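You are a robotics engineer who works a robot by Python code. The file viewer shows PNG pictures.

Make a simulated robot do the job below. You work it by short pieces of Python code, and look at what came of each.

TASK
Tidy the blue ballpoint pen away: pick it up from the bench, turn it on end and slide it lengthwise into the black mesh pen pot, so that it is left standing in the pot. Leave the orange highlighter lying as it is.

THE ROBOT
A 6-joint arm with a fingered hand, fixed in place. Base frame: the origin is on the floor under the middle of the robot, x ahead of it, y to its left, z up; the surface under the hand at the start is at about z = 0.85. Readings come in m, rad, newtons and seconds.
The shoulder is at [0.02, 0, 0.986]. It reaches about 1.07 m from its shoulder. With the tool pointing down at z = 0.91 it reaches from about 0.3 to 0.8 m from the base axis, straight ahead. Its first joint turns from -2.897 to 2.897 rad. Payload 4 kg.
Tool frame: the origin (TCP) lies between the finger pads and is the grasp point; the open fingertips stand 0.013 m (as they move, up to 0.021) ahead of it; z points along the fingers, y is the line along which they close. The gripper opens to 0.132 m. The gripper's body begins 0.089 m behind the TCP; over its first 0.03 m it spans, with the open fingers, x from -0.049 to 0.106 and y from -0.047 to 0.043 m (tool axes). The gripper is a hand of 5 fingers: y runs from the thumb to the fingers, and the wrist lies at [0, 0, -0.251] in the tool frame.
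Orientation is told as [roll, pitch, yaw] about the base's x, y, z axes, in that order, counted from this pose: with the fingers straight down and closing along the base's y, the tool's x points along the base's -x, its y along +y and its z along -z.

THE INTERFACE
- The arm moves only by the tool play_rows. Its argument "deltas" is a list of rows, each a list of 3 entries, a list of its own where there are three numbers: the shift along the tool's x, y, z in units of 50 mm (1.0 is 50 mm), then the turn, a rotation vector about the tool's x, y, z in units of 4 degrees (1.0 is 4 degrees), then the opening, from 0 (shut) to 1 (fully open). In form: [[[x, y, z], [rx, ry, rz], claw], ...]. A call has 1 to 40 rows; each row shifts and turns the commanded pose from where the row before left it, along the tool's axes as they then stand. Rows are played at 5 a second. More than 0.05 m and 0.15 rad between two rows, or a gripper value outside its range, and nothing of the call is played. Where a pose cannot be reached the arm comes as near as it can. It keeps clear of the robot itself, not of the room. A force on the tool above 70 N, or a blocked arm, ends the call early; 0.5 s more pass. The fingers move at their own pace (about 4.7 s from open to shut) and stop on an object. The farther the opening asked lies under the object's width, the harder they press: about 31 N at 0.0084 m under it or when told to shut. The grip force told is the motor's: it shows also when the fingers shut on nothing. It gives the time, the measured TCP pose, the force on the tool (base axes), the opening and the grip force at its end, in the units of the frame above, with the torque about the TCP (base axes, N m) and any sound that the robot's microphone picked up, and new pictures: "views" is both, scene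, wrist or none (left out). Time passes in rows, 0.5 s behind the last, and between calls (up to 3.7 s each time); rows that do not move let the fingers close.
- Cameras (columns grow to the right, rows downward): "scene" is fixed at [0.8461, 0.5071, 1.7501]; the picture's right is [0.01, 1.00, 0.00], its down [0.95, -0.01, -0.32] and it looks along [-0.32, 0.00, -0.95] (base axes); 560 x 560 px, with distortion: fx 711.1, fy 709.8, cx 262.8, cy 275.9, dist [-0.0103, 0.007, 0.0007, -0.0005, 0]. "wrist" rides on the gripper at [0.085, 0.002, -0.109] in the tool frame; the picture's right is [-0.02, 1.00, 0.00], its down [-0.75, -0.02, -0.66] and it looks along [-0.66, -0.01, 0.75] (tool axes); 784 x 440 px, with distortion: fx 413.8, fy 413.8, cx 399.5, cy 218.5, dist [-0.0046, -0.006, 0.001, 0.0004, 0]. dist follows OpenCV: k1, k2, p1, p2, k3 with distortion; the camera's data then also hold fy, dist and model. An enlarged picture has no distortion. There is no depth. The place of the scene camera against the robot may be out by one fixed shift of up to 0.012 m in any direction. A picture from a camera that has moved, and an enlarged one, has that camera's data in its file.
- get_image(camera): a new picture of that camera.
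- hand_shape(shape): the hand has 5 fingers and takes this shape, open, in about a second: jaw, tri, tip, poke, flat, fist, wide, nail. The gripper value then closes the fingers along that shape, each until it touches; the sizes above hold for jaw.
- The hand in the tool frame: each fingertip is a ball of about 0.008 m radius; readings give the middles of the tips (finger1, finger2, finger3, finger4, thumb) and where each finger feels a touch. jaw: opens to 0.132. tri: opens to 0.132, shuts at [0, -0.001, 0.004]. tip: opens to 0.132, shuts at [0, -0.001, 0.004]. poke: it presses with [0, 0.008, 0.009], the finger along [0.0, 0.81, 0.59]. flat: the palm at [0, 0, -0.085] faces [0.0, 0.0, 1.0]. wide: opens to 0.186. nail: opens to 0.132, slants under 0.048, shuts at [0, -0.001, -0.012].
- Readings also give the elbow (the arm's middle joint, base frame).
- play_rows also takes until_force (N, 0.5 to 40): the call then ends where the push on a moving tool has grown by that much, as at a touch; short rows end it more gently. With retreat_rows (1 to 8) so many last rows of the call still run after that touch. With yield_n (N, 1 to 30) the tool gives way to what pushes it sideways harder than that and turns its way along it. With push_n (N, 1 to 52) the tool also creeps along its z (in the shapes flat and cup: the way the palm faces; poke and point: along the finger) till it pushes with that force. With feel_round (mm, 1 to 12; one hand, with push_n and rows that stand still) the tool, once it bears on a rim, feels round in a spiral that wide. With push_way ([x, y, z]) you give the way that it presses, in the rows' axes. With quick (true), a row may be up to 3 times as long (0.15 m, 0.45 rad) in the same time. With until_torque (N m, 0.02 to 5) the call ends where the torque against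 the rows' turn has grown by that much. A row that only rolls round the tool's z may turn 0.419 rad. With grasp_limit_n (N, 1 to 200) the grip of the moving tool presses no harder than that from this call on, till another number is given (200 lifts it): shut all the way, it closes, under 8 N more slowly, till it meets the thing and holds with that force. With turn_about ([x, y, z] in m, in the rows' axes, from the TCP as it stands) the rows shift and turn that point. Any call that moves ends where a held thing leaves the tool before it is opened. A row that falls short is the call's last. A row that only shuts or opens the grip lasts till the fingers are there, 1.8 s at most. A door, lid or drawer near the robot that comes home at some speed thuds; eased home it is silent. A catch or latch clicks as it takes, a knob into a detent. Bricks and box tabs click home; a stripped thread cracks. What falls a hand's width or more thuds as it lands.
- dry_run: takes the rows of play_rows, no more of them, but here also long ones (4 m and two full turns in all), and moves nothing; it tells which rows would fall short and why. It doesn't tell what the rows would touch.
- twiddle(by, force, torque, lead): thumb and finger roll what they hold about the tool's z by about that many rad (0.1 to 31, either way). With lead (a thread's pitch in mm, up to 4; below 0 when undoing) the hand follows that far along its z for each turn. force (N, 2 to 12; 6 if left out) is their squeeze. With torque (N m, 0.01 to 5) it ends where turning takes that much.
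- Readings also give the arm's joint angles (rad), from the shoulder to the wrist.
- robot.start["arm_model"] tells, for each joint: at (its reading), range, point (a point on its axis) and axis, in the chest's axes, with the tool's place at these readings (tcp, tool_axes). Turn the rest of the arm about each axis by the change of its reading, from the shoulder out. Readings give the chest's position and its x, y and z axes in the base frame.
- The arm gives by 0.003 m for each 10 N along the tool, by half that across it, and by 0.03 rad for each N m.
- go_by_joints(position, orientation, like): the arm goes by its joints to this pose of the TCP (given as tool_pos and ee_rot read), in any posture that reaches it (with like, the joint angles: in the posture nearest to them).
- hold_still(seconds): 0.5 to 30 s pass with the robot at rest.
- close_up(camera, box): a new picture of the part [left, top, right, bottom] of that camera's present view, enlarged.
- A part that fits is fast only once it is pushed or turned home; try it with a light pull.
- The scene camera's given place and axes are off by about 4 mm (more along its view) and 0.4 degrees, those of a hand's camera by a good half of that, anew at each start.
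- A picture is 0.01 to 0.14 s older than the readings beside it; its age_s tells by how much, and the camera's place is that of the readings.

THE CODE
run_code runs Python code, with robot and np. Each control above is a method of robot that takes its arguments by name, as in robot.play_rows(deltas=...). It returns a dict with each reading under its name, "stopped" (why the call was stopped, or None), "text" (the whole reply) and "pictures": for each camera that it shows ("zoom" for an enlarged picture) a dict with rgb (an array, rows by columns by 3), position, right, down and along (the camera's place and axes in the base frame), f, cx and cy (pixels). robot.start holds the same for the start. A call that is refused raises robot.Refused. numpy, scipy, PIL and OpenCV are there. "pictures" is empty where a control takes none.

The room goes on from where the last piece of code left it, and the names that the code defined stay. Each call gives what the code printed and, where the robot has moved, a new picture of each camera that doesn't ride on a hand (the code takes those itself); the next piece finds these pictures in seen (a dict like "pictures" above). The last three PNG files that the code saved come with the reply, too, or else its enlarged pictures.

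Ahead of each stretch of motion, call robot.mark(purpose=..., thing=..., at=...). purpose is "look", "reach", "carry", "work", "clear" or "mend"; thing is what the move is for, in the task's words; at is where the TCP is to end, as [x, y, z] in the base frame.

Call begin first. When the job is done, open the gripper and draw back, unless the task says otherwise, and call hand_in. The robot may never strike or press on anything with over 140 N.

Request:
begin()

```text
The code runs in /workdir/runs/start0.
time: 0.0
tool_pos: [0.4648, 0.2881, 1.1468]
ee_rot: [0.002, 0.002, -0.001]
ft_force: [0.2, -0.9, 0.6]
wrist_torque: [-0.01, -0.03, -0.01]
finger_gap: 0.1321
grasp_force: 0.1
shape: jaw
fingertips: [[0.0358, 0.0747, 0.0051], [0.0119, 0.0746, 0.0049], [-0.0124, 0.0735, 0.0047], [-0.0351, 0.0738, 0.0052], [0.0004, -0.0761, 0.0027]]
joint angles: [-0.574, 0.295, 0.0, 1.419, 0.0, 1.429, -0.995]
elbow: [0.1635, 0.0944, 1.4086]
chest position: [-0.0012, -0.0003, 0.9859]
chest axes: [[1.0, 0.0, 0.0], [0.0, 1.0, 0.0], [0.0, 0.0, 1.0]]
at 0 s; pictures: scene
```

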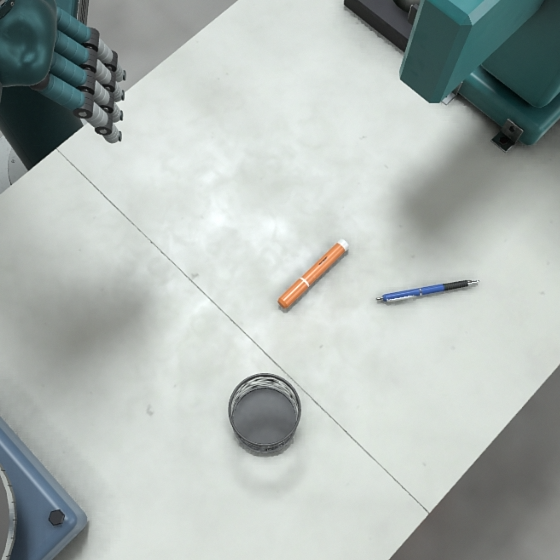

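```python
import json
for k,v in robot.start.items():
    if k not in('pictures','text'): print(k,v)
for k,p in robot.start['pictures'].items():
    print(k,{a:b for a,b in p.items() if a!='rgb'})
from PIL import Image
w=robot.get_image(camera='wrist')
print({a:b for a,b in w['pictures']['wrist'].items() if a!='rgb'})
Image.fromarray(w['pictures']['wrist']['rgb']).save('w0.png')
z1=robot.close_up(camera='scene',box=[365,230,490,355]);Image.fromarray(z1['pictures']['zoom']['rgb']).save('z1.png')
z2=robot.close_up(camera='scene',box=[205,355,325,475]);Image.fromarray(z2['pictures']['zoom']['rgb']).save('z2.png')
print({a:b for a,b in z1['pictures']['zoom'].items() if a!='rgb'})
```

```text
stopped None
time 0.0
tool_pos [0.4648, 0.2881, 1.1468]
ee_rot [0.002, 0.002, -0.001]
ft_force [0.2, -0.9, 0.6]
wrist_torque [-0.01, -0.03, -0.01]
finger_gap 0.1321
grasp_force 0.1
shape jaw
fingertips [[0.0358, 0.0747, 0.0051], [0.0119, 0.0746, 0.0049], [-0.0124, 0.0735, 0.0047], [-0.0351, 0.0738, 0.0052], [0.0004, -0.0761, 0.0027]]
joint angles [-0.574, 0.295, 0.0, 1.419, 0.0, 1.429, -0.995]
elbow [0.1635, 0.0944, 1.4086]
chest position [-0.0012, -0.0003, 0.9859]
chest axes [[1.0, 0.0, 0.0], [0.0, 1.0, 0.0], [0.0, 0.0, 1.0]]
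arm_model {'at': [-0.57439, 0.29444, 0.0, 1.41878, -0.00087, 1.42855, -0.99554], 'range': [[-2.86234, 2.86234], [-1.46608, 2.05949], [0.0, 0.0], [0.03491, 2.56563], [-1.46608, 1.46608], [-2.00713, 2.00713], [-3.00197, 3.00197]], 'point': [[0.02, 0.0, -0.1761], [0.02, 0.0, 0.0], [0.0532, 0.0215, 0.1306], [0.1632, 0.0927, 0.4234], [0.395, 0.2427, 0.4246], [0.4648, 0.288, 0.4127], [0.4648, 0.288, 0.3427]], 'axis': [[0.0, 0.0, -1.0], [-0.5434, 0.8395, 0.0], [0.0, 0.0, 0.0], [-0.5434, 0.8395, 0.0], [-0.1192, -0.0771, -0.9899], [-0.5441, 0.839, 0.0001], [-0.0002, 0.0, -1.0]], 'slides': [False, False, False, False, False, False, False], 'tcp': [0.4648, 0.288, 0.1613], 'tool_axes': [[-1.0, 0.0, 0.0002], [0.0, 1.0, 0.0], [-0.0002, 0.0, -1.0]]}
scene {'position': array([0.8461, 0.5071, 1.7501]), 'right': array([0.0068, 1.    , 0.    ]), 'down': array([ 0.9466, -0.0064, -0.3222]), 'along': array([-0.3222,  0.0022, -0.9467]), 'f': 711.1, 'cx': 262.8, 'cy': 275.9, 'fy': 709.8, 'dist': array([-0.0103,  0.007 ,  0.0007, -0.0005,  0.    ]), 'model': 'radial', 'age_s': 0.07}
wrist {'position': array([0.381 , 0.2896, 1.2558]), 'right': array([0.0203, 0.9998, 0.002 ]), 'down': array([ 0.7529, -0.0165,  0.6579]), 'along': array([ 0.6578, -0.0118, -0.7531]), 'f': 413.8, 'cx': 399.5, 'cy': 218.5, 'fy': 413.8, 'dist': array([-0.0046, -0.006 ,  0.001 ,  0.0004,  0.    ]), 'model': 'radial', 'age_s': 0.037}
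{'position': array([0.381 , 0.2896, 1.2558]), 'right': array([0.0203, 0.9998, 0.002 ]), 'down': array([ 0.7529, -0.0165,  0.6579]), 'along': array([ 0.6578, -0.0118, -0.7531]), 'f': 413.8, 'cx': 399.5, 'cy': 218.5, 'fy': 413.8, 'dist': array([-0.0046, -0.006 ,  0.001 ,  0.0004,  0.    ]), 'model': 'radial', 'age_s': 0.037}
{'position': array([0.8461, 0.5071, 1.7501]), 'right': array([0.0068, 1.    , 0.    ]), 'down': array([ 0.9466, -0.0064, -0.3222]), 'along': array([-0.3222,  0.0022, -0.9467]), 'f': 3175.6, 'cx': -456.5, 'cy': 205.9, 'age_s': 0.07}
at 0 s; pictures: w0.png, z1.png, z2.png
```

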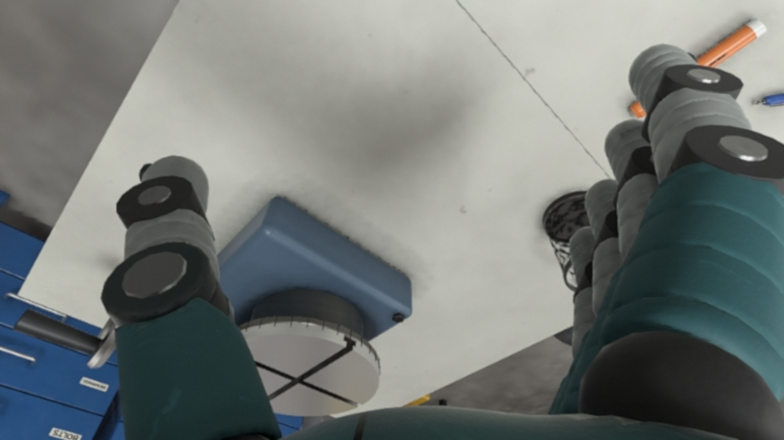

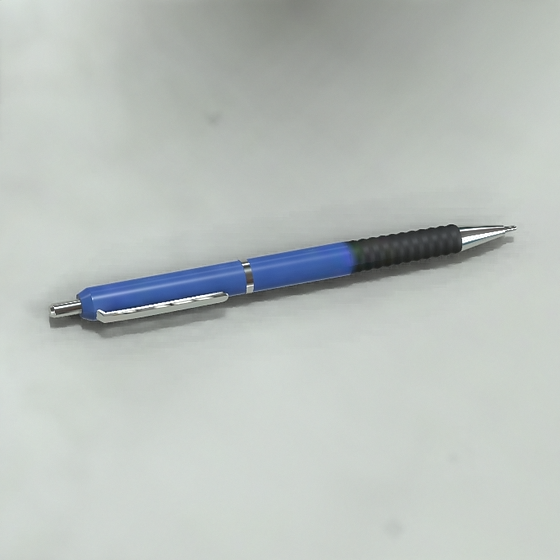

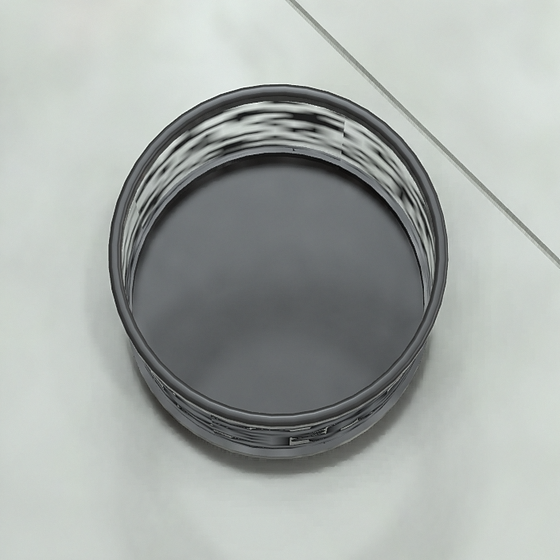

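```python
import cv2
from scipy.spatial.transform import Rotation as Rot
def ray(p,u,v):
    fx=p['f'];fy=p.get('fy',fx)
    if 'dist' in p:
        K=np.array([[fx,0,p['cx']],[0,fy,p['cy']],[0,0,1]])
        x,y=cv2.undistortPoints(np.array([[[u,v]]],float),K,np.array(p['dist']))[0,0]
    else: x=(u-p['cx'])/fx;y=(v-p['cy'])/fy
    d=p['along']+x*p['right']+y*p['down'];return np.array(p['position']),d/np.linalg.norm(d)
def onz(p,u,v,z):
    o,d=ray(p,u,v);return o+d*(z-o[2])/d[2]
def proj(p,X):
    X=np.atleast_2d(X)-p['position']
    c=np.stack([X@p['right'],X@p['down'],X@p['along']],1)
    K=np.array([[p['f'],0,p['cx']],[0,p.get('fy',p['f']),p['cy']],[0,0,1]])
    return cv2.projectPoints(c,np.zeros(3),np.zeros(3),K,np.array(p.get('dist',np.zeros(5)),float))[0][:,0]
def tri(rs):
    A=np.zeros((3,3));b=np.zeros(3)
    for o,d in rs:
        M=np.eye(3)-np.outer(d,d);A+=M;b+=M@o
    X=np.linalg.solve(A,b)
    return X,[np.linalg.norm(np.cross(X-o,d)) for o,d in rs]
Z1=z1['pictures']['zoom'];Z2=z2['pictures']['zoom'];S0=robot.start['pictures']['scene'];W0=w['pictures']['wrist']
a=onz(Z1,50,311,.855);b=onz(Z1,517,228,.855);print(a,b,np.linalg.norm(a-b),(b-a)/np.linalg.norm(a-b))
print('width',np.linalg.norm(onz(Z1,280,253,.855)-onz(Z1,286,287,.855)))
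print('ring',onz(Z1,246,275,.855),'grip',onz(Z1,350,257,.855),onz(Z1,460,238,.855))
print('hl',onz(S0,283,305,.858),onz(S0,345,243,.858))
print(tri([ray(S0,345,243),ray(W0,761,25)]))
print(tri([ray(Z1,50,311),ray(W0,753,102)]))
print(tri([ray(S0,150,410),ray(W0,463,210)]))
print(tri([ray(S0,194,276),ray(W0,530,71)]))
for z in (.93,.94,.95,.96):
    l=onz(Z2,108,255,z);r=onz(Z2,449,255,z);t=onz(Z2,278,85,z);bb=onz(Z2,278,427,z)
    print(z,(l+r)/2,np.linalg.norm(l-r),(t+bb)/2,np.linalg.norm(t-bb))
print(onz(Z2,278,460,.85),onz(Z2,278,152,.853))
z3=robot.close_up(camera='scene',box=[280,0,560,280]);Image.fromarray(z3['pictures']['zoom']['rgb']).save('z3.png')
z4=robot.close_up(camera='wrist',box=[490,150,690,350]);Image.fromarray(z4['pictures']['zoom']['rgb']).save('z4.png')
z5=robot.close_up(camera='scene',box=[0,0,200,200]);Image.fromarray(z5['pictures']['zoom']['rgb']).save('z5.png')
```

```text
[0.57516006 0.65808315 0.855     ] [0.5503616  0.79829563 0.855     ] 0.14238856381740692 [-0.17416048  0.98471728  0.        ]
width 0.010593162315833954
ring [0.56444471 0.71665702 0.855     ] grip [0.55906828 0.74788923 0.855     ] [0.55337118 0.78105277 0.855     ]
hl [0.58290511 0.53530184 0.858     ] [0.49633367 0.62021111 0.858     ]
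(array([0.49867889, 0.61858972, 0.86000458]), [np.float64(0.0019427542187124395), np.float64(0.001942754218712524)])
(array([0.576818  , 0.65639156, 0.85483068]), [np.float64(0.002301754096118462), np.float64(0.0023017540961182575)])
(array([0.71822931, 0.36543196, 0.85460648]), [np.float64(0.0016405563157271261), np.float64(0.0016405563157271834)])
(array([0.54123806, 0.41665392, 0.85409236]), [np.float64(0.0011190221902240979), np.float64(0.0011190221902240545)])
0.93 [0.72910583 0.51009689 0.93      ] 0.08384250821022225 [0.72865972 0.50997734 0.93      ] 0.08347029167236465
0.94 [0.73053242 0.51006035 0.94      ] 0.08282016327411419 [0.73009175 0.50994225 0.94      ] 0.0824524854088314
0.95 [0.731959   0.51002381 0.95      ] 0.08179781833800613 [0.73152377 0.50990717 0.95      ] 0.08143467914529806
0.96 [0.73338559 0.50998727 0.96      ] 0.08077547340189807 [0.7329558  0.50987208 0.96      ] 0.0804168728817648
[0.77153418 0.50984589 0.85      ] [0.69034787 0.51045447 0.853     ]
at 0 s; pictures: z3.png, z4.png, z5.png
```

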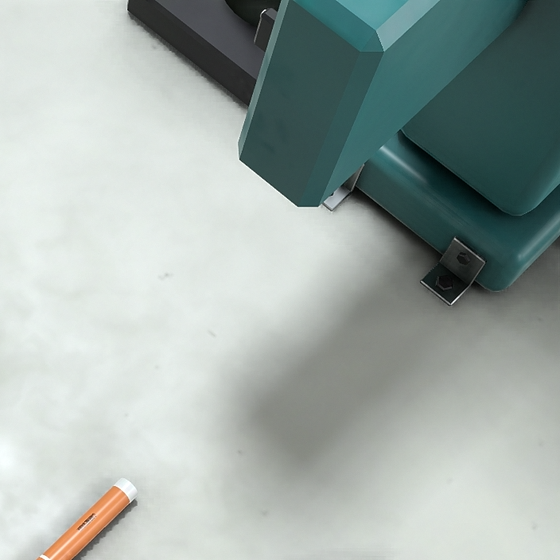

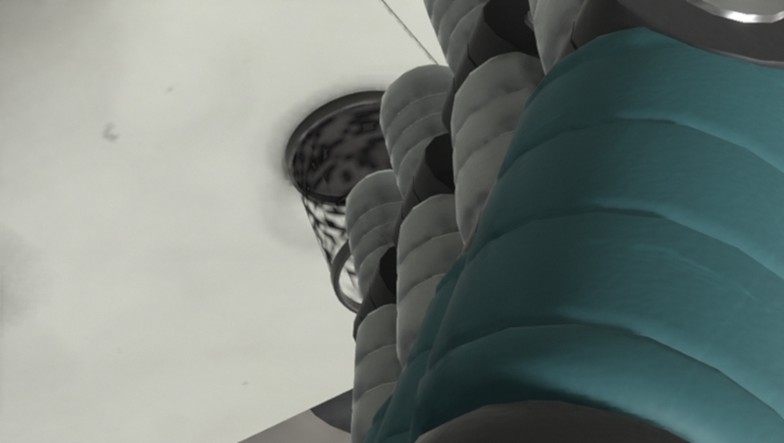

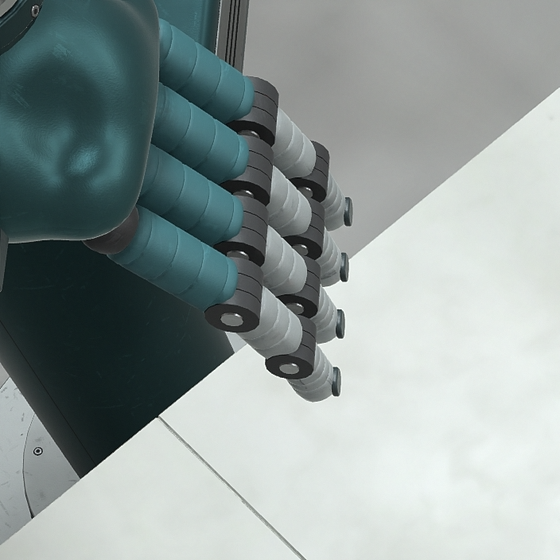

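```python
from scipy.optimize import least_squares
AM=robot.start['arm_model'];CH=np.array([0,0,0.9857])
q0=np.array(AM['at']);PT=np.array(AM['point']);AX=np.array(AM['axis']);RG=np.array(AM['range'])
R0=np.array(AM['tool_axes']).T; R0=Rot.from_matrix(R0).as_matrix()
def fk(q,pts=False):
    R=np.eye(3);t=np.zeros(3);P=[]
    for i in range(7):
        P.append(R@PT[i]+t+CH)
        if i==2: continue
        Ri=Rot.from_rotvec(AX[i]/np.linalg.norm(AX[i])*(q[i]-q0[i])).as_matrix()
        t=t+R@(PT[i]-Ri@PT[i]);R=R@Ri
    p=R@np.array(AM['tcp'])+t+CH
    return (p,R@R0,np.array(P)) if pts else (p,R@R0)
idx=[0,1,3,4,5,6]
def ik(p,R,qi):
    def f(x):
        q=np.zeros(7);q[idx]=x;pp,RR=fk(q)
        return np.r_[pp-p,0.25*Rot.from_matrix(RR@R.T).as_rotvec()]
    s=least_squares(f,np.clip(np.array(qi)[idx],RG[idx,0]+1e-4,RG[idx,1]-1e-4),bounds=(RG[idx,0],RG[idx,1]))
    q=np.zeros(7);q[idx]=s.x;return q,np.linalg.norm(s.fun)
Zb=np.array([0,0,1.])
u=(b-a)/np.linalg.norm(b-a)
def Rgrasp(th,u):
    z=u*np.sin(th)-Zb*np.cos(th);x=u*np.cos(th)+Zb*np.sin(th);return np.stack([x,np.cross(z,x),z],1)
np.set_printoptions(precision=4,suppress=True,linewidth=150)
for s in (0.012,0.04,0.063):
  for dy in (0,-10):
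    uu=Rot.from_euler('z',dy,degrees=True).apply(u)
    for th in (20,25,30,35,40,45,50):
        P=a+u*s;P[2]=0.862
        q,e=ik(P,Rgrasp(np.radians(th),uu),q0)
        if e<0.004:print(s,dy,th,q,round(e,4))
z3=robot.close_up(camera='scene',box=[65,60,155,150]);Image.fromarray(z3['pictures']['zoom']['rgb']).save('z3.png')
z4=robot.close_up(camera='wrist',box=[90,130,260,260]);Image.fromarray(z4['pictures']['zoom']['rgb']).save('z4.png')
z5=robot.close_up(camera='scene',box=[370,265,435,330]);Image.fromarray(z5['pictures']['zoom']['rgb']).save('z5.png')
```

```text
0.012 0 35 [-0.6549  1.2983  0.      0.4034 -0.9259  0.885   1.3724] 0.0038
0.012 0 40 [-0.6349  1.2611  0.      0.5291 -0.9128  0.7554  1.2995] 0.0
0.012 0 45 [-0.6169  1.2207  0.      0.6698 -0.898   0.6142  1.2158] 0.0
0.012 0 50 [-0.5978  1.2104  0.      0.7466 -0.9188  0.4974  1.1692] 0.0
0.012 -10 25 [-0.7258  1.274   0.      0.3885 -0.7097  1.0663  1.4206] 0.0015
0.012 -10 30 [-0.715   1.1643  0.      0.666  -0.6114  0.8526  1.2718] 0.0
0.012 -10 35 [-0.6967  1.1189  0.      0.8039 -0.6115  0.6973  1.2184] 0.0
0.012 -10 40 [-0.6769  1.0938  0.      0.9029 -0.6332  0.5603  1.1807] 0.0
0.012 -10 45 [-0.6569  1.0813  0.      0.9798 -0.6655  0.4342  1.1471] 0.0
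0.012 -10 50 [-0.6373  1.0789  0.      1.0403 -0.705   0.3164  1.114 ] 0.0
0.04 0 45 [-0.6446  1.3514  0.      0.3629 -0.9803  0.711   1.3979] 0.0014
0.04 0 50 [-0.6294  1.2893  0.      0.5595 -0.9428  0.5538  1.2767] 0.0
0.04 -10 30 [-0.7368  1.2985  0.      0.3624 -0.7219  0.9791  1.4418] 0.0022
0.04 -10 35 [-0.7253  1.1944  0.      0.633  -0.6408  0.7696  1.303 ] 0.0
0.04 -10 40 [-0.7085  1.1499  0.      0.7744 -0.6389  0.6114  1.2438] 0.0
0.04 -10 45 [-0.6904  1.1277  0.      0.8718 -0.6596  0.4736  1.2022] 0.0
0.04 -10 50 [-0.6722  1.1189  0.      0.945  -0.6916  0.3476  1.1657] 0.0
0.063 0 50 [-0.6547  1.3834  0.      0.3373 -0.9786  0.6178  1.4001] 0.0034
0.063 -10 35 [-0.7429  1.3223  0.      0.3416 -0.7347  0.8913  1.4565] 0.0015
0.063 -10 40 [-0.7324  1.2138  0.      0.6285 -0.6575  0.6723  1.3129] 0.0
0.063 -10 45 [-0.7164  1.1755  0.      0.7612 -0.6607  0.517   1.255 ] 0.0
0.063 -10 50 [-0.6996  1.1586  0.      0.8514 -0.6837  0.3814  1.2125] 0.0
at 0 s; pictures: z3.png, z4.png, z5.png
```

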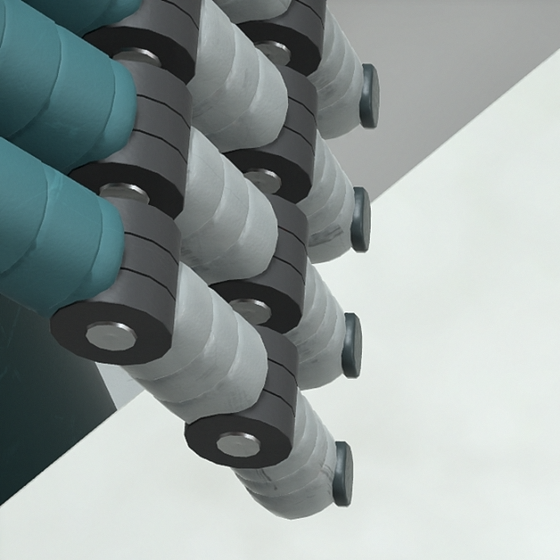

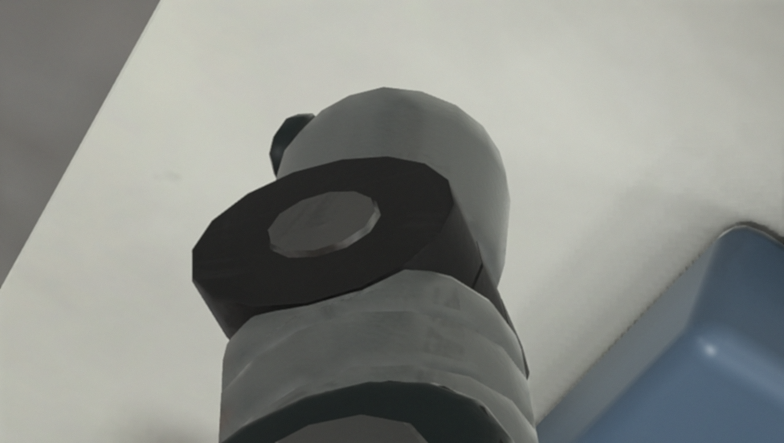

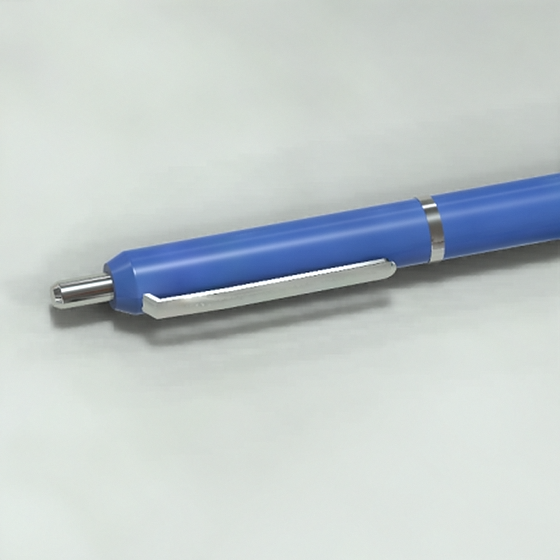

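```python
robot.mark(purpose='reach',thing='blue ballpoint pen',at=[0.564,0.722,0.862])
r=robot.hand_shape(shape='tip');print(r['text'])
w=robot.get_image(camera='wrist');W1=w['pictures']['wrist'];Image.fromarray(W1['rgb']).save('w1.png')
z5=robot.close_up(camera='scene',box=[0,0,200,200]);Image.fromarray(z5['pictures']['zoom']['rgb']).save('z5.png')
z4=robot.close_up(camera='wrist',box=[490,150,690,350]);Image.fromarray(z4['pictures']['zoom']['rgb']).save('z4.png')
```

```text
time: 0.9
tool_pos: [0.4648, 0.2881, 1.1469]
ee_rot: [0.002, 0.002, -0.001]
ft_force: [-0.1, 0.4, 0.6]
wrist_torque: [-0.01, -0.01, 0.01]
finger_gap: 0.1322
grasp_force: 0.0
shape: tip
fingertips: [[0.0346, 0.1003, -0.0097], [0.0119, 0.0746, 0.0049], [-0.0124, 0.0735, 0.0047], [-0.035, 0.1001, -0.01], [0.0004, -0.0761, 0.0027]]
joint angles: [-0.574, 0.295, 0.0, 1.419, -0.002, 1.429, -0.995]
elbow: [0.1635, 0.0944, 1.4086]
chest position: [-0.0012, -0.0003, 0.9859]
chest axes: [[1.0, 0.0, 0.0], [0.0, 1.0, 0.0], [0.0, 0.0, 1.0]]
at 1 s; pictures: scene, w1.png, z5.png, z4.png
```

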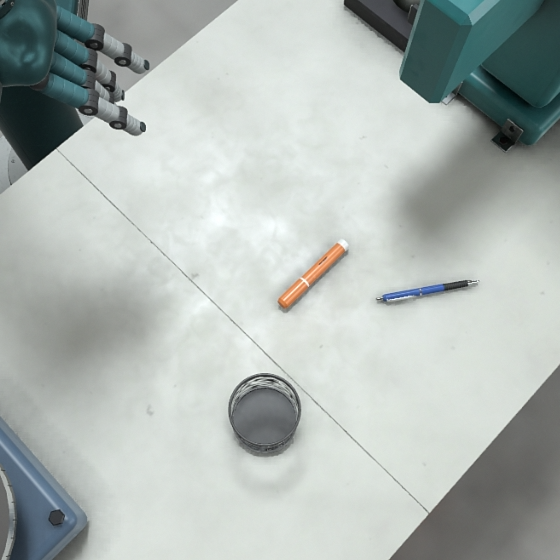

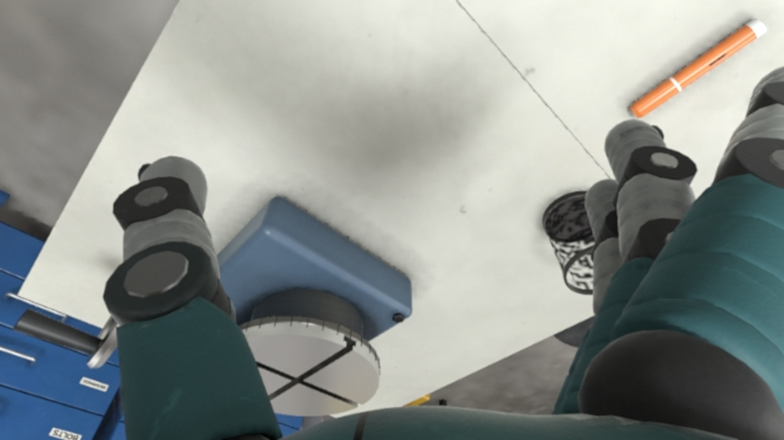

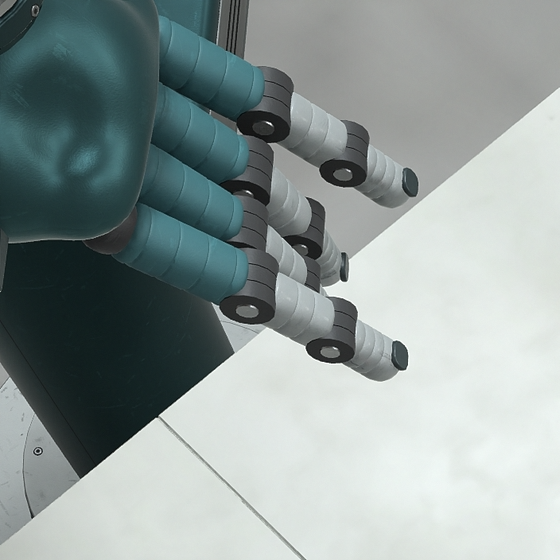

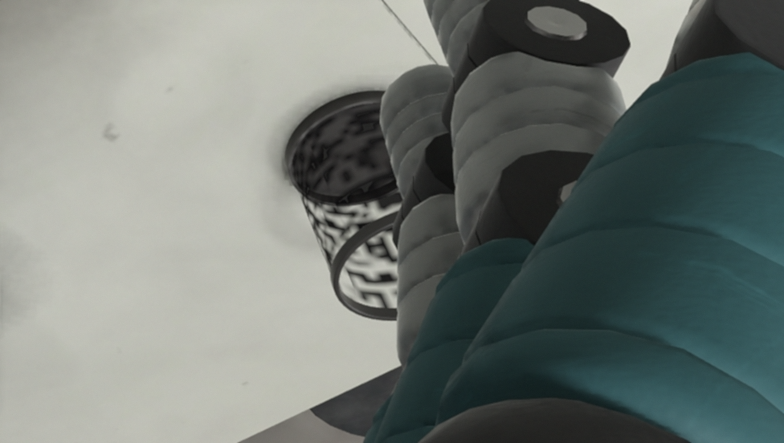

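```python
Z4=z4['pictures']['zoom']
def circ(c,rad,n=360):
    t=np.linspace(0,2*np.pi,n);return np.c_[c[0]+rad*np.cos(t),c[1]+rad*np.sin(t),np.full(n,c[2])]
def dcirc(p,c,rad,pts):
    C=proj(p,circ(c,rad,3000));return [np.min(np.linalg.norm(C-np.array(q),axis=1)) for q in pts]
rimW=[(331,275),(340,248),(362,227),(388,213),(342,305),(365,317),(392,320)]
rimS=[(108,255),(449,255),(278,85),(278,427)]
f=lambda x:np.r_[dcirc(Z4,x[:3],x[3],rimW),dcirc(Z2,x[:3],x[3],rimS)]
s=least_squares(f,[.731,.51,.945,.041],diff_step=1e-3);print('rim',s.x,s.fun)
botW=[(286,160),(300,125),(335,99),(378,91),(295,188)]
f=lambda x:np.r_[dcirc(Z4,x[:3],.0405,botW),dcirc(Z2,x[:3],.0405,[(278,460),(170,415),(390,410)])]
s=least_squares(f,[.731,.51,.85],diff_step=1e-3);print('bot',s.x,s.fun)
LA=np.radians(26)
RL=Rot.from_euler('z',LA).as_matrix()  # columns: n, L, z in the tool frame
def graspR(th,dev,u):
    uu=Rot.from_euler('z',dev,degrees=True).apply(u)
    return Rgrasp(np.radians(th),uu)@RL.T
def penC(R):
    wv=R.T@Zb;T=np.array([0,-.0098-.00325,.003]);return T+.0143*RL[:,1]-.0046*wv
for dev in (-6,-8,-10,-12):
    for th in (38,42,45):
        R=graspR(th,dev,u);P=a+u*.065;P[2]=.8552;p=P-R@penC(R)
        q,e=ik(p,R,[-.7,1.2,0,.7,-.6,.5,1.6]);print(dev,th,p,q,round(e,4))
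z3=robot.close_up(camera='scene',box=[385,0,560,175]);Image.fromarray(z3['pictures']['zoom']['rgb']).save('z3.png')
```

```text
rim [0.731  0.5092 0.9455 0.0416] [1.6691 3.3331 3.374  3.0651 4.565  5.2085 4.7942 5.2648 1.3586 2.0379 3.3782]
bot [0.7317 0.5092 0.8546] [1.6594 1.2641 1.5511 0.4426 6.2764 0.9037 2.6195 2.0436]
-6 38 [0.5611 0.7246 0.8657] [-0.7267  1.3269  0.      0.3472 -0.8015  0.8327  0.9804] 0.0048
-6 42 [0.5611 0.7241 0.8659] [-0.712   1.2911  0.      0.4597 -0.7938  0.7201  0.925 ] 0.0
-6 45 [0.5611 0.7238 0.866 ] [-0.7039  1.2422  0.      0.5997 -0.7657  0.6055  0.8513] 0.0
-8 38 [0.5612 0.7247 0.8657] [-0.7314  1.3271  0.      0.3431 -0.7827  0.8386  0.9995] 0.0011
-8 42 [0.5612 0.7242 0.8659] [-0.7231  1.2316  0.      0.5953 -0.712   0.6578  0.867 ] 0.0
-8 45 [0.5612 0.7239 0.866 ] [-0.7135  1.2036  0.      0.6869 -0.7079  0.5609  0.8238] 0.0
-10 38 [0.5613 0.7247 0.8657] [-0.744   1.2513  0.      0.5157 -0.6783  0.7638  0.917 ] 0.0
-10 42 [0.5613 0.7243 0.8659] [-0.7327  1.196   0.      0.6752 -0.6555  0.6158  0.8441] 0.0
-10 45 [0.5613 0.724  0.866 ] [-0.7229  1.174   0.      0.7526 -0.6592  0.5235  0.8104] 0.0
-12 38 [0.5614 0.7248 0.8657] [-0.7543  1.2104  0.      0.6075 -0.6134  0.7172  0.8862] 0.0
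-12 42 [0.5613 0.7244 0.8659] [-0.7422  1.1686  0.      0.7358 -0.6075  0.5807  0.8339] 0.0
-12 45 [0.5613 0.7241 0.866 ] [-0.7323  1.1496  0.      0.8064 -0.6154  0.4904  0.8051] 0.0
at 1 s; pictures: z3.png
```

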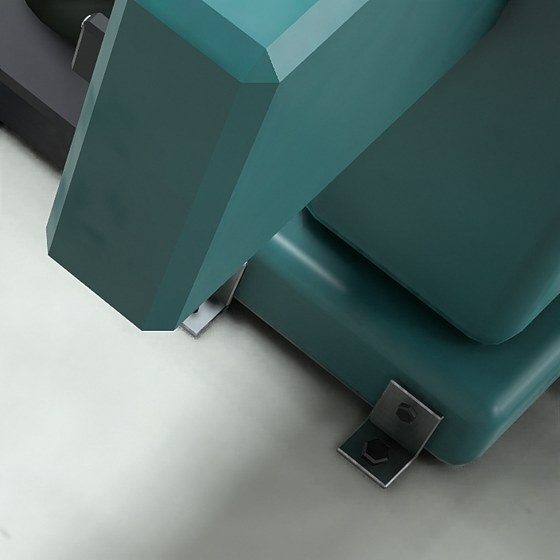

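```python
RB=np.diag([-1.,1,-1])
def pose(r): return np.array(r['tool_pos']),Rot.from_euler('xyz',r['ee_rot']).as_matrix()@RB
def mkrows(p,R,way):
    rows=[]
    for pn,Rn,g in way:
        rows.append([list(map(float,R.T@(pn-p)/.05)),list(map(float,Rot.from_matrix(R.T@Rn).as_rotvec()/np.radians(4))),float(g)]);p,R=pn,Rn
    return rows
def sm(t): t=np.clip(t,0,1);return t*t*(3-2*t)
def slerp(Ra,Rb,t): return Ra@Rot.from_rotvec(t*Rot.from_matrix(Ra.T@Rb).as_rotvec()).as_matrix()
def bez(P,t):
    P=[np.array(x,float) for x in P]
    while len(P)>1:P=[(1-t)*x+t*y for x,y in zip(P[:-1],P[1:])]
    return P[0]
Rg=graspR(43,-9,u);P=a+u*.065;P[2]=.8552;pg=P-Rg@penC(Rg)
pre=pg+np.array([0,-.008,.04])
p0=np.array(r['tool_pos']);Rs=RB.copy()
N=26;G=0.024/0.132
way=[(bez([p0,[.53,.42,1.10],pre+[.02,-.05,.10],pre],sm(i/N)),slerp(Rs,Rg,sm(i/(N-2))),1+(G-1)*min(1,i/(N-4))) for i in range(1,N+1)]
rows=mkrows(p0,Rs,way)
print(max(np.linalg.norm(x[0]) for x in rows),max(np.linalg.norm(x[1]) for x in rows)*np.radians(4))
head=np.array([onz(S0,uu,vv,.85+h) for uu,vv in((400,79),(429,102),(440,102),(470,25),(425,0)) for h in np.linspace(.15,.48,20)])
HP=np.array([[x,y,z] for x in(-.05,.11) for y in(-.05,.05) for z in(-.089,-.14)]+[[.035,.11,-.01],[-.035,.11,-.01],[0,-.086,0]])
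q=q0.copy()
for pn,Rn,g in way:
    q,e=ik(pn,Rn,q);_,_,J=fk(q,True)
    H=pn+HP@Rn.T
    print(pn,q,round(e,4),'hand',np.min(np.linalg.norm(H[:,None]-head,axis=2)).round(3),'arm',np.min(np.linalg.norm(J[3:,None]-head,axis=2)).round(3),'low',H[:,2].min().round(3))
print(robot.dry_run(deltas=mkrows(p0,Rs,way+[(pg-[0,0,.004],Rg,G)]))['text'])
```

```text
0.6681078014720601 0.08160562165472451
[0.4656 0.2898 1.1463] [-0.5702  0.2984  0.      1.4149 -0.0282  1.4282 -0.9674] 0.0 hand 0.239 arm 0.328 low 1.146
[0.4681 0.2949 1.1445] [-0.5576  0.3105  0.      1.4022 -0.1093  1.4281 -0.8844] 0.0 hand 0.235 arm 0.324 low 1.143
[0.472  0.3031 1.1415] [-0.5387  0.3323  0.      1.3787 -0.2383  1.4268 -0.7513] 0.0 hand 0.226 arm 0.318 low 1.139
[0.4771 0.3146 1.1374] [-0.5161  0.3661  0.      1.3407 -0.4088  1.4236 -0.5724] 0.0 hand 0.213 arm 0.308 low 1.133
[0.4833 0.3293 1.132 ] [-0.4932  0.4148  0.      1.2829 -0.6159  1.4176 -0.3501] 0.0 hand 0.198 arm 0.297 low 1.126
[0.4903 0.3471 1.1254] [-0.4722  0.4844  0.      1.1922 -0.8716  1.4099 -0.07  ] 0.0 hand 0.182 arm 0.284 low 1.117
[0.498  0.3679 1.1175] [-0.459   0.5793  0.      1.0547 -1.1771  1.3964  0.2758] 0.0013 hand 0.164 arm 0.269 low 1.107
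[0.5062 0.3913 1.1084] [-0.4682  0.6326  0.      0.9905 -1.2319  1.3561  0.3971] 0.0037 hand 0.148 arm 0.255 low 1.095
[0.5145 0.4172 1.098 ] [-0.4802  0.6885  0.      0.9226 -1.267   1.3123  0.5059] 0.0054 hand 0.134 arm 0.238 low 1.082
[0.5227 0.4449 1.0865] [-0.4947  0.7453  0.      0.8539 -1.281   1.2662  0.5999] 0.0067 hand 0.127 arm 0.222 low 1.069
[0.5307 0.4738 1.074 ] [-0.5113  0.802   0.      0.787  -1.2757  1.219   0.6792] 0.0075 hand 0.1 arm 0.206 low 1.054
[0.5382 0.5034 1.0605] [-0.5294  0.8578  0.      0.7233 -1.2549  1.1716  0.7458] 0.0078 hand 0.074 arm 0.192 low 1.039
[0.545  0.5329 1.0463] [-0.5484  0.9121  0.      0.6639 -1.2227  1.1247  0.802 ] 0.0078 hand 0.056 arm 0.179 low 1.023
[0.5509 0.5615 1.0316] [-0.568   0.9644  0.      0.6092 -1.183   1.0788  0.8503] 0.0075 hand 0.046 arm 0.169 low 1.007
[0.5559 0.5887 1.0166] [-0.5874  1.0141  0.      0.5598 -1.1391  1.0345  0.8921] 0.0068 hand 0.048 arm 0.162 low 0.991
[0.5598 0.6137 1.0015] [-0.6062  1.0608  0.      0.516  -1.094   0.9922  0.9289] 0.0057 hand 0.047 arm 0.158 low 0.975
[0.5627 0.6363 0.9866] [-0.6239  1.1038  0.      0.4779 -1.0499  0.9523  0.9612] 0.0043 hand 0.056 arm 0.157 low 0.96
[0.5645 0.6559 0.9722] [-0.6401  1.1427  0.      0.4458 -1.0088  0.9155  0.9897] 0.0025 hand 0.05 arm 0.159 low 0.945
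[0.5655 0.6724 0.9586] [-0.6545  1.1773  0.      0.4193 -0.9722  0.8823  1.0144] 0.0005 hand 0.051 arm 0.159 low 0.932
[0.5656 0.6859 0.946 ] [-0.6731  1.1441  0.      0.5457 -0.8563  0.7974  0.933 ] 0.0 hand 0.048 arm 0.161 low 0.92
[0.5651 0.6964 0.9347] [-0.6868  1.137   0.      0.6048 -0.7954  0.7377  0.9061] 0.0 hand 0.048 arm 0.163 low 0.909
[0.5642 0.7043 0.9249] [-0.6974  1.1362  0.      0.6426 -0.7558  0.6925  0.8929] 0.0 hand 0.049 arm 0.165 low 0.899
[0.5632 0.7099 0.9169] [-0.7051  1.1386  0.      0.6649 -0.7311  0.6622  0.8853] 0.0 hand 0.051 arm 0.166 low 0.891
[0.5622 0.7135 0.9109] [-0.7103  1.1447  0.      0.6702 -0.7194  0.6492  0.8813] 0.0 hand 0.053 arm 0.167 low 0.885
[0.5615 0.7155 0.9072] [-0.7133  1.1506  0.      0.6676 -0.7153  0.6461  0.8792] 0.0 hand 0.054 arm 0.168 low 0.881
[0.5612 0.7162 0.9059] [-0.7143  1.1524  0.      0.6672 -0.7138  0.6449  0.8783] 0.0 hand 0.054 arm 0.168 low 0.88
would fall short: row 7, 8, 9 (row 7: the arm can't take that pose from this posture; short by 0.009 m and 0.017 rad; another posture of the arm reaches the last pose)
fingertips at the last pose, as now bent (base frame): [[0.635, 0.774, 0.92], [0.622, 0.76, 0.888], [0.632, 0.745, 0.873], [0.666, 0.728, 0.878], [0.493, 0.7, 0.837]]
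at 1 s; pictures: scene
```

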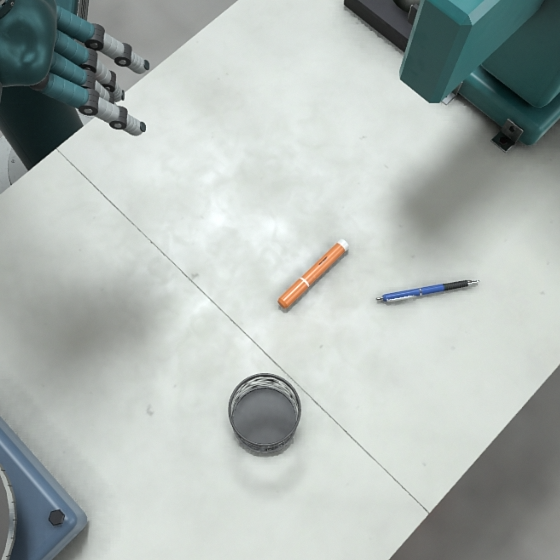

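```python
pre=pg+np.array([0,-.006,.032])
qp,e=ik(pre,Rg,[-.7,1.2,0,.7,-.6,.5,.9]);print(qp,e)
def check(way,q):
    for pn,Rn,g in way:
        q,e=ik(pn,Rn,q);_,_,J=fk(q,True)
        H=pn+HP@Rn.T
        print(pn,q,round(e,4),'hand',np.min(np.linalg.norm(H[:,None]-head,axis=2)).round(3),'arm',np.min(np.linalg.norm(J[3:,None]-head,axis=2)).round(3),'low',H[:,2].min().round(3))
    return q
way=[]
for i in range(1,N+1):
    t=sm(i/N);tt=np.full(7,t)
    tt[[4,5,6]]=sm(i/(N-2))
    q=q0+(qp-q0)*tt
    pn,Rn=fk(q);way.append((pn,Rn,1+(G-1)*min(1,i/(N-4))))
check(way,q0)
rows=mkrows(p0,Rs,way)
print(max(np.linalg.norm(x[0]) for x in rows),max(np.linalg.norm(x[1]) for x in rows)*np.radians(4))
print(robot.dry_run(deltas=mkrows(p0,Rs,way+[(pg-[0,0,.004],Rg,G)]))['text'])
```

```text
[-0.7168  1.163   0.      0.6666 -0.7068  0.6369  0.8708] 2.479567938596621e-10
[0.4665 0.29   1.1462] [-0.575   0.2982  0.      1.4155 -0.0044  1.4245 -0.9861] 0.0 hand 0.239 arm 0.328 low 1.146
[0.4712 0.2957 1.1438] [-0.5768  0.3091  0.      1.4061 -0.0148  1.413  -0.9588] 0.0 hand 0.234 arm 0.323 low 1.143
[0.4786 0.305  1.1399] [-0.5796  0.3265  0.      1.391  -0.0312  1.3945 -0.9153] 0.0 hand 0.224 arm 0.314 low 1.138
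[0.4881 0.3176 1.1346] [-0.5835  0.3498  0.      1.3708 -0.0532  1.3699 -0.8573] 0.0 hand 0.211 arm 0.304 low 1.131
[0.4993 0.3333 1.128 ] [-0.5882  0.3784  0.      1.346  -0.08    1.3398 -0.7863] 0.0 hand 0.196 arm 0.29 low 1.123
[0.5116 0.3518 1.1201] [-0.5936  0.4119  0.      1.3171 -0.1112  1.3049 -0.7039] 0.0 hand 0.181 arm 0.276 low 1.112
[0.5243 0.373  1.1109] [-0.5998  0.4494  0.      1.2846 -0.146   1.2658 -0.6119] 0.0 hand 0.167 arm 0.26 low 1.1
[0.5369 0.3964 1.1007] [-0.6065  0.4905  0.      1.249  -0.1839  1.2233 -0.5117] 0.0 hand 0.156 arm 0.243 low 1.086
[0.5488 0.4216 1.0895] [-0.6138  0.5346  0.      1.2108 -0.2242  1.1781 -0.405 ] 0.0 hand 0.149 arm 0.226 low 1.071
[0.5597 0.4483 1.0773] [-0.6214  0.5811  0.      1.1706 -0.2664  1.1308 -0.2935] 0.0 hand 0.122 arm 0.21 low 1.055
[0.569  0.4759 1.0645] [-0.6293  0.6293  0.      1.1288 -0.3098  1.0821 -0.1788] 0.0 hand 0.097 arm 0.195 low 1.038
[0.5765 0.5039 1.051 ] [-0.6374  0.6787  0.      1.086  -0.3539  1.0327 -0.0624] 0.0 hand 0.077 arm 0.182 low 1.021
[0.5819 0.5317 1.0371] [-0.6456  0.7287  0.      1.0427 -0.3979  0.9834  0.054 ] 0.0 hand 0.06 arm 0.172 low 1.004
[0.5853 0.5588 1.023 ] [-0.6538  0.7787  0.      0.9994 -0.4413  0.9347  0.1688] 0.0 hand 0.051 arm 0.164 low 0.988
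[0.5868 0.5847 1.0088] [-0.6619  0.8281  0.      0.9566 -0.4835  0.8874  0.2803] 0.0 hand 0.051 arm 0.158 low 0.972
[0.5863 0.609  0.9947] [-0.6698  0.8764  0.      0.9148 -0.5238  0.8422  0.3869] 0.0 hand 0.051 arm 0.155 low 0.958
[0.5844 0.6313 0.981 ] [-0.6774  0.9228  0.      0.8746 -0.5617  0.7997  0.4871] 0.0 hand 0.057 arm 0.153 low 0.945
[0.5813 0.6513 0.9677] [-0.6846  0.9669  0.      0.8364 -0.5965  0.7606  0.5792] 0.0 hand 0.055 arm 0.153 low 0.932
[0.5773 0.6688 0.9549] [-0.6914  1.008   0.      0.8008 -0.6277  0.7257  0.6615] 0.0 hand 0.055 arm 0.154 low 0.922
[0.5731 0.6836 0.943 ] [-0.6975  1.0456  0.      0.7683 -0.6546  0.6956  0.7325] 0.0 hand 0.05 arm 0.157 low 0.912
[0.569  0.6958 0.9319] [-0.703   1.079   0.      0.7394 -0.6765  0.671   0.7906] 0.0 hand 0.048 arm 0.16 low 0.902
[0.5654 0.7053 0.9218] [-0.7077  1.1076  0.      0.7145 -0.693   0.6525  0.8341] 0.0 hand 0.049 arm 0.163 low 0.894
[0.5629 0.7119 0.9128] [-0.7115  1.131   0.      0.6943 -0.7033  0.6409  0.8613] 0.0 hand 0.052 arm 0.166 low 0.886
[0.5617 0.7158 0.9051] [-0.7144  1.1484  0.      0.6793 -0.7068  0.6369  0.8708] 0.0 hand 0.055 arm 0.169 low 0.879
[0.5614 0.7176 0.8997] [-0.7162  1.1592  0.      0.6699 -0.7068  0.6369  0.8708] 0.0 hand 0.057 arm 0.171 low 0.874
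[0.5612 0.7182 0.8979] [-0.7168  1.163   0.      0.6666 -0.7068  0.6369  0.8708] 0.0 hand 0.058 arm 0.171 low 0.872
0.6385499441967321 0.08978492905138653
every row is in reach
fingertips at the last pose, as now bent (base frame): [[0.635, 0.774, 0.921], [0.622, 0.76, 0.888], [0.633, 0.745, 0.873], [0.666, 0.728, 0.878], [0.493, 0.701, 0.837]]
at 1 s; pictures: scene
```

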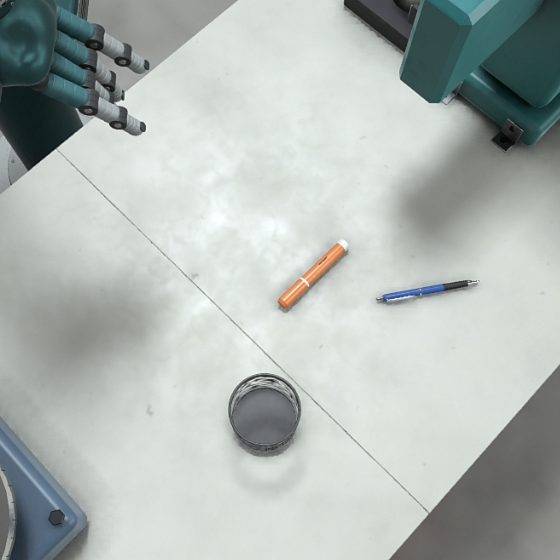

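```python
robot.mark(purpose='reach',thing='blue ballpoint pen',at=[float(x) for x in pg])
r=robot.play_rows(deltas=rows,views='both');print(r['text'])
pc,Rc=way[-1][:2]
pm,Rm=pose(r);print(pm-pc,Rot.from_matrix(Rm@Rc.T).as_rotvec())
W2=r['pictures']['wrist'];Image.fromarray(W2['rgb']).save('w2.png')
print({k:v for k,v in W2.items() if k!='rgb'})
print(pm+np.array(r['fingertips'])@Rm.T)
Z6=robot.close_up(camera='scene',box=[350,215,500,365])['pictures']['zoom'];Image.fromarray(Z6['rgb']).save('z6.png')
```

```text
time: 6.7
tool_pos: [0.5599, 0.7166, 0.8973]
ee_rot: [0.389, 0.658, -0.961]
ft_force: [0.7, -0.2, 0.2]
wrist_torque: [-0.01, 0.0, 0.02]
finger_gap: 0.0244
grasp_force: 0.1
shape: tip
fingertips: [[0.035, 0.1027, -0.0133], [0.0115, 0.0205, 0.005], [-0.0124, 0.0204, 0.0051], [-0.0351, 0.1041, -0.0128], [0.0006, -0.0239, 0.0031]]
joint angles: [-0.717, 1.155, 0.0, 0.684, -0.702, 0.63, 0.86]
elbow: [0.3458, 0.2837, 1.1321]
joints allow a turn about the tool's z of: [2.094, -3.84]
chest position: [-0.0012, -0.0003, 0.9859]
chest axes: [[1.0, 0.0, 0.0], [0.0, 1.0, 0.0], [0.0, 0.0, 1.0]]
[-0.0013 -0.0016 -0.0006] [-0.0011 -0.0017  0.0031]
{'position': array([0.5251, 0.6986, 1.0302]), 'right': array([0.9009, 0.3258, 0.2866]), 'down': array([ 0.3351, -0.942 ,  0.0175]), 'along': array([ 0.2757,  0.0803, -0.9579]), 'f': 413.8, 'cx': 399.5, 'cy': 218.5, 'fy': 413.8, 'dist': array([-0.0046, -0.006 ,  0.001 ,  0.0004,  0.    ]), 'model': 'radial', 'age_s': 0.044}
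[[0.6358 0.7651 0.9593]
 [0.5729 0.7344 0.9068]
 [0.5836 0.719  0.8921]
 [0.6688 0.7205 0.9164]
 [0.5383 0.711  0.8882]]
at 7 s; pictures: scene, w2.png, z6.png
```

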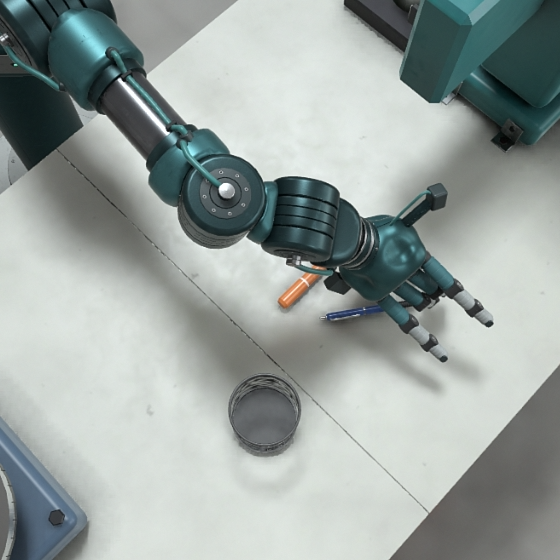

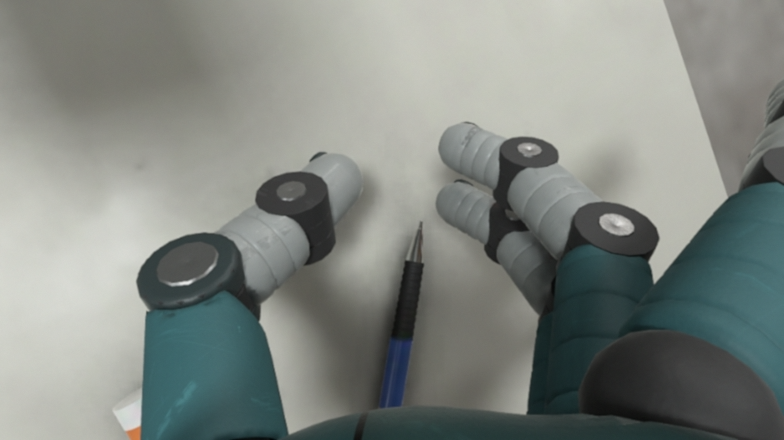

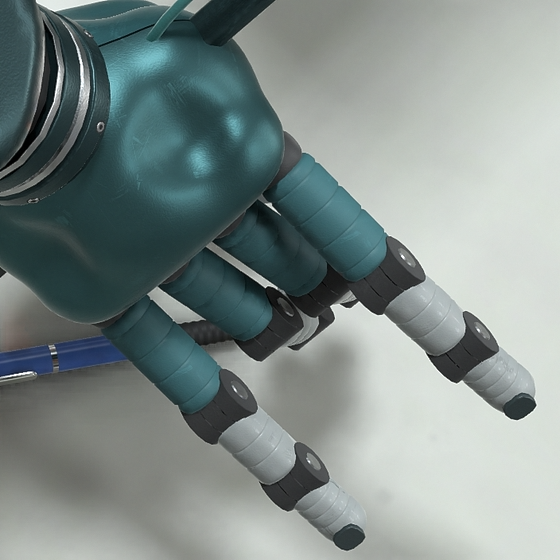

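```python
Z7=robot.close_up(camera='scene',box=[265,220,405,360])['pictures']['zoom'];Image.fromarray(Z7['rgb']).save('z7.png')
Z8=robot.close_up(camera='wrist',box=[230,200,590,420])['pictures']['zoom'];Image.fromarray(Z8['rgb']).save('z8.png')
Z9=robot.close_up(camera='scene',box=[205,355,325,475])['pictures']['zoom'];Image.fromarray(Z9['rgb']).save('z9.png')
print(Z8['rgb'].shape)
print(onz(W2,421,221,.855),onz(W2,402,338,.855),onz(W2,390,405,.855),onz(Z6,55,357,.855))
print('hl cap',onz(W2,128,400,.858))
```

```text
(443, 784, 3)
[0.5854 0.7156 0.855 ] [0.5947 0.6637 0.855 ] [0.5994 0.6342 0.855 ] [0.5904 0.6422 0.855 ]
hl cap [0.4992 0.6156 0.858 ]
at 7 s; pictures: z7.png, z8.png, z9.png
```

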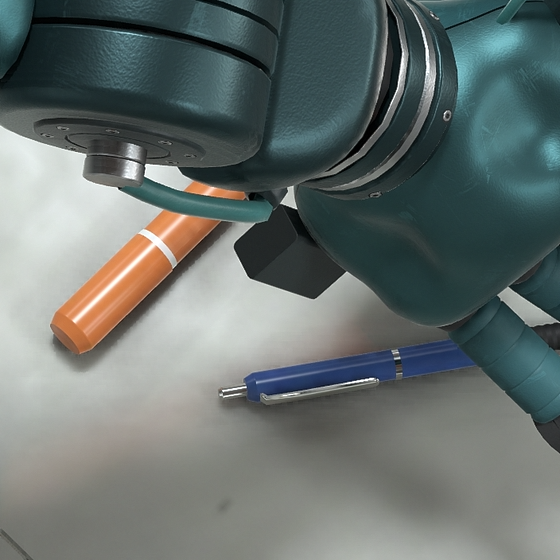

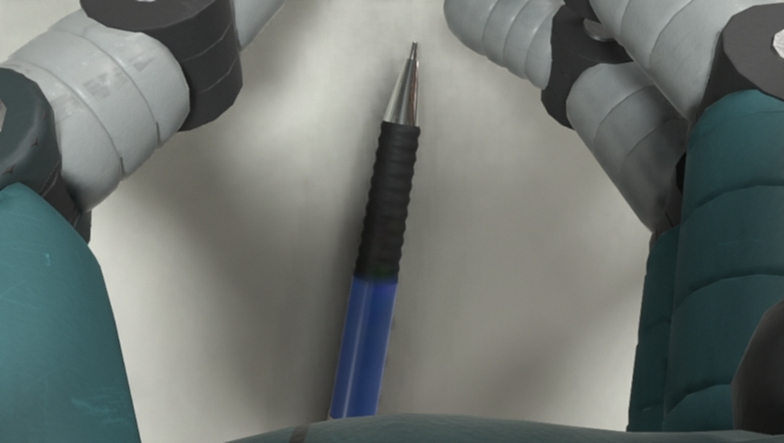

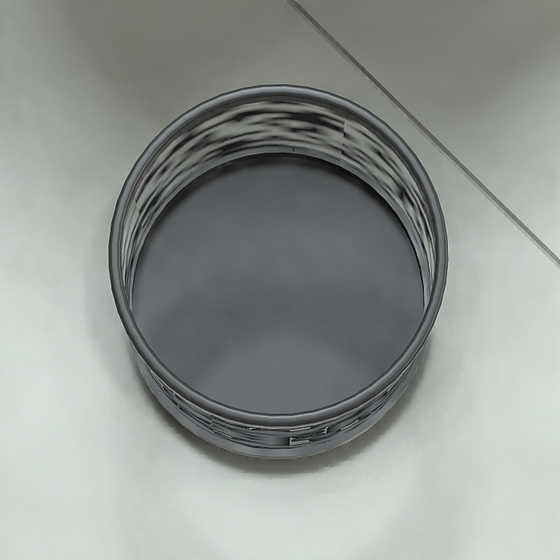

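```python
o,d=ray(Z7,290,252)
for z in np.arange(.86,1.04,.02):
    X=onz(Z7,290,252,z);Xt=Rm.T@(X-pm)
    print(round(z,2),X,Xt,'start px',proj(S0,p0+RB@Xt))
im=Image.fromarray(S0['rgb']).crop((0,0,140,200)).resize((560,800),Image.LANCZOS);im.save('c0.png')
Z10=robot.close_up(camera='scene',box=[305,245,375,315])['pictures']['zoom']
Image.fromarray((255*(Z10['rgb']/255.)**.5).astype('uint8')).save('z10.png')
a2=onz(Z7,219,394,.855);ring2=onz(Z7,397,364,.855);print(a2,ring2,(ring2-a2)/np.linalg.norm(ring2-a2), a2+u*.1424)
for z in (.855,.86,.865):
    t=onz(Z8,415,42,z);g1=onz(Z8,401,124,z);g2=onz(Z8,375,278,z);e=onz(Z8,352,416,z)
    print(z,t,g1,g2,e,np.linalg.norm(t-g2),(t-e)/np.linalg.norm(t-e),np.linalg.norm(onz(Z8,342,345,z)-onz(Z8,386,352,z)))
print('scene tip-grip',np.linalg.norm(b-onz(Z1,350,257,.855)))
print(proj(W2,pm+np.array(r['fingertips'])@Rm.T))
print(proj(Z6,pm+np.array(r['fingertips'])@Rm.T))
```

```text
0.86 [0.5538 0.6077 0.86  ] [-0.0907 -0.0537 -0.0468] start px [[-51.8479 168.4487]]
0.88 [0.5603 0.6054 0.88  ] [-0.0829 -0.0426 -0.0631] start px [[-45.5953 151.3637]]
0.9 [0.5669 0.6032 0.9   ] [-0.0751 -0.0315 -0.0793] start px [[-39.07   133.5424]]
0.92 [0.5735 0.6009 0.92  ] [-0.0673 -0.0204 -0.0956] start px [[-32.2538 114.9366]]
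0.94 [0.58   0.5986 0.94  ] [-0.0595 -0.0093 -0.1119] start px [[-25.1273  95.4941]]
0.96 [0.5866 0.5964 0.96  ] [-0.0517  0.0018 -0.1281] start px [[-17.6689  75.1578]]
0.98 [0.5932 0.5941 0.98  ] [-0.044   0.0129 -0.1444] start px [[-9.8557 53.8652]]
1.0 [0.5998 0.5919 1.    ] [-0.0362  0.024  -0.1607] start px [[-1.662  31.5481]]
1.02 [0.6063 0.5896 1.02  ] [-0.0284  0.035  -0.1769] start px [[6.9397 8.1314]]
1.04 [0.6129 0.5873 1.04  ] [-0.0206  0.0461 -0.1932] start px [[ 15.9801 -16.4678]]
[0.6008 0.5831 0.855 ] [0.591  0.6417 0.855 ] [-0.1644  0.9864  0.    ] [0.576  0.7233 0.855 ]
0.855 [0.5856 0.7157 0.855 ] [0.5887 0.6975 0.855 ] [0.5945 0.6635 0.855 ] [0.5998 0.6335 0.855 ] 0.05295975415590608 [-0.1702  0.9854  0.    ] 0.010459200983860033
0.86 [0.5838 0.7153 0.86  ] [0.5869 0.6975 0.86  ] [0.5925 0.6645 0.86  ] [0.5976 0.6353 0.86  ] 0.05144834564689058 [-0.1702  0.9854  0.    ] 0.010160707805096777
0.865 [0.5821 0.7148 0.865 ] [0.585  0.6976 0.865 ] [0.5906 0.6655 0.865 ] [0.5955 0.6372 0.865 ] 0.049936937137874955 [-0.1702  0.9854  0.    ] 0.009862214626333621
scene tip-grip 0.0511528207245794
[[798.1731 113.0588]
 [459.2035 157.2145]
 [454.0777 213.0396]
 [684.8723 288.7806]
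 [326.6254 189.9021]]
[[506.5798 402.5201]
 [348.2617 262.2072]
 [295.0419 306.0545]
 [338.5317 537.9692]
 [258.7237 184.1895]]
at 7 s; pictures: c0.png, z10.png
```

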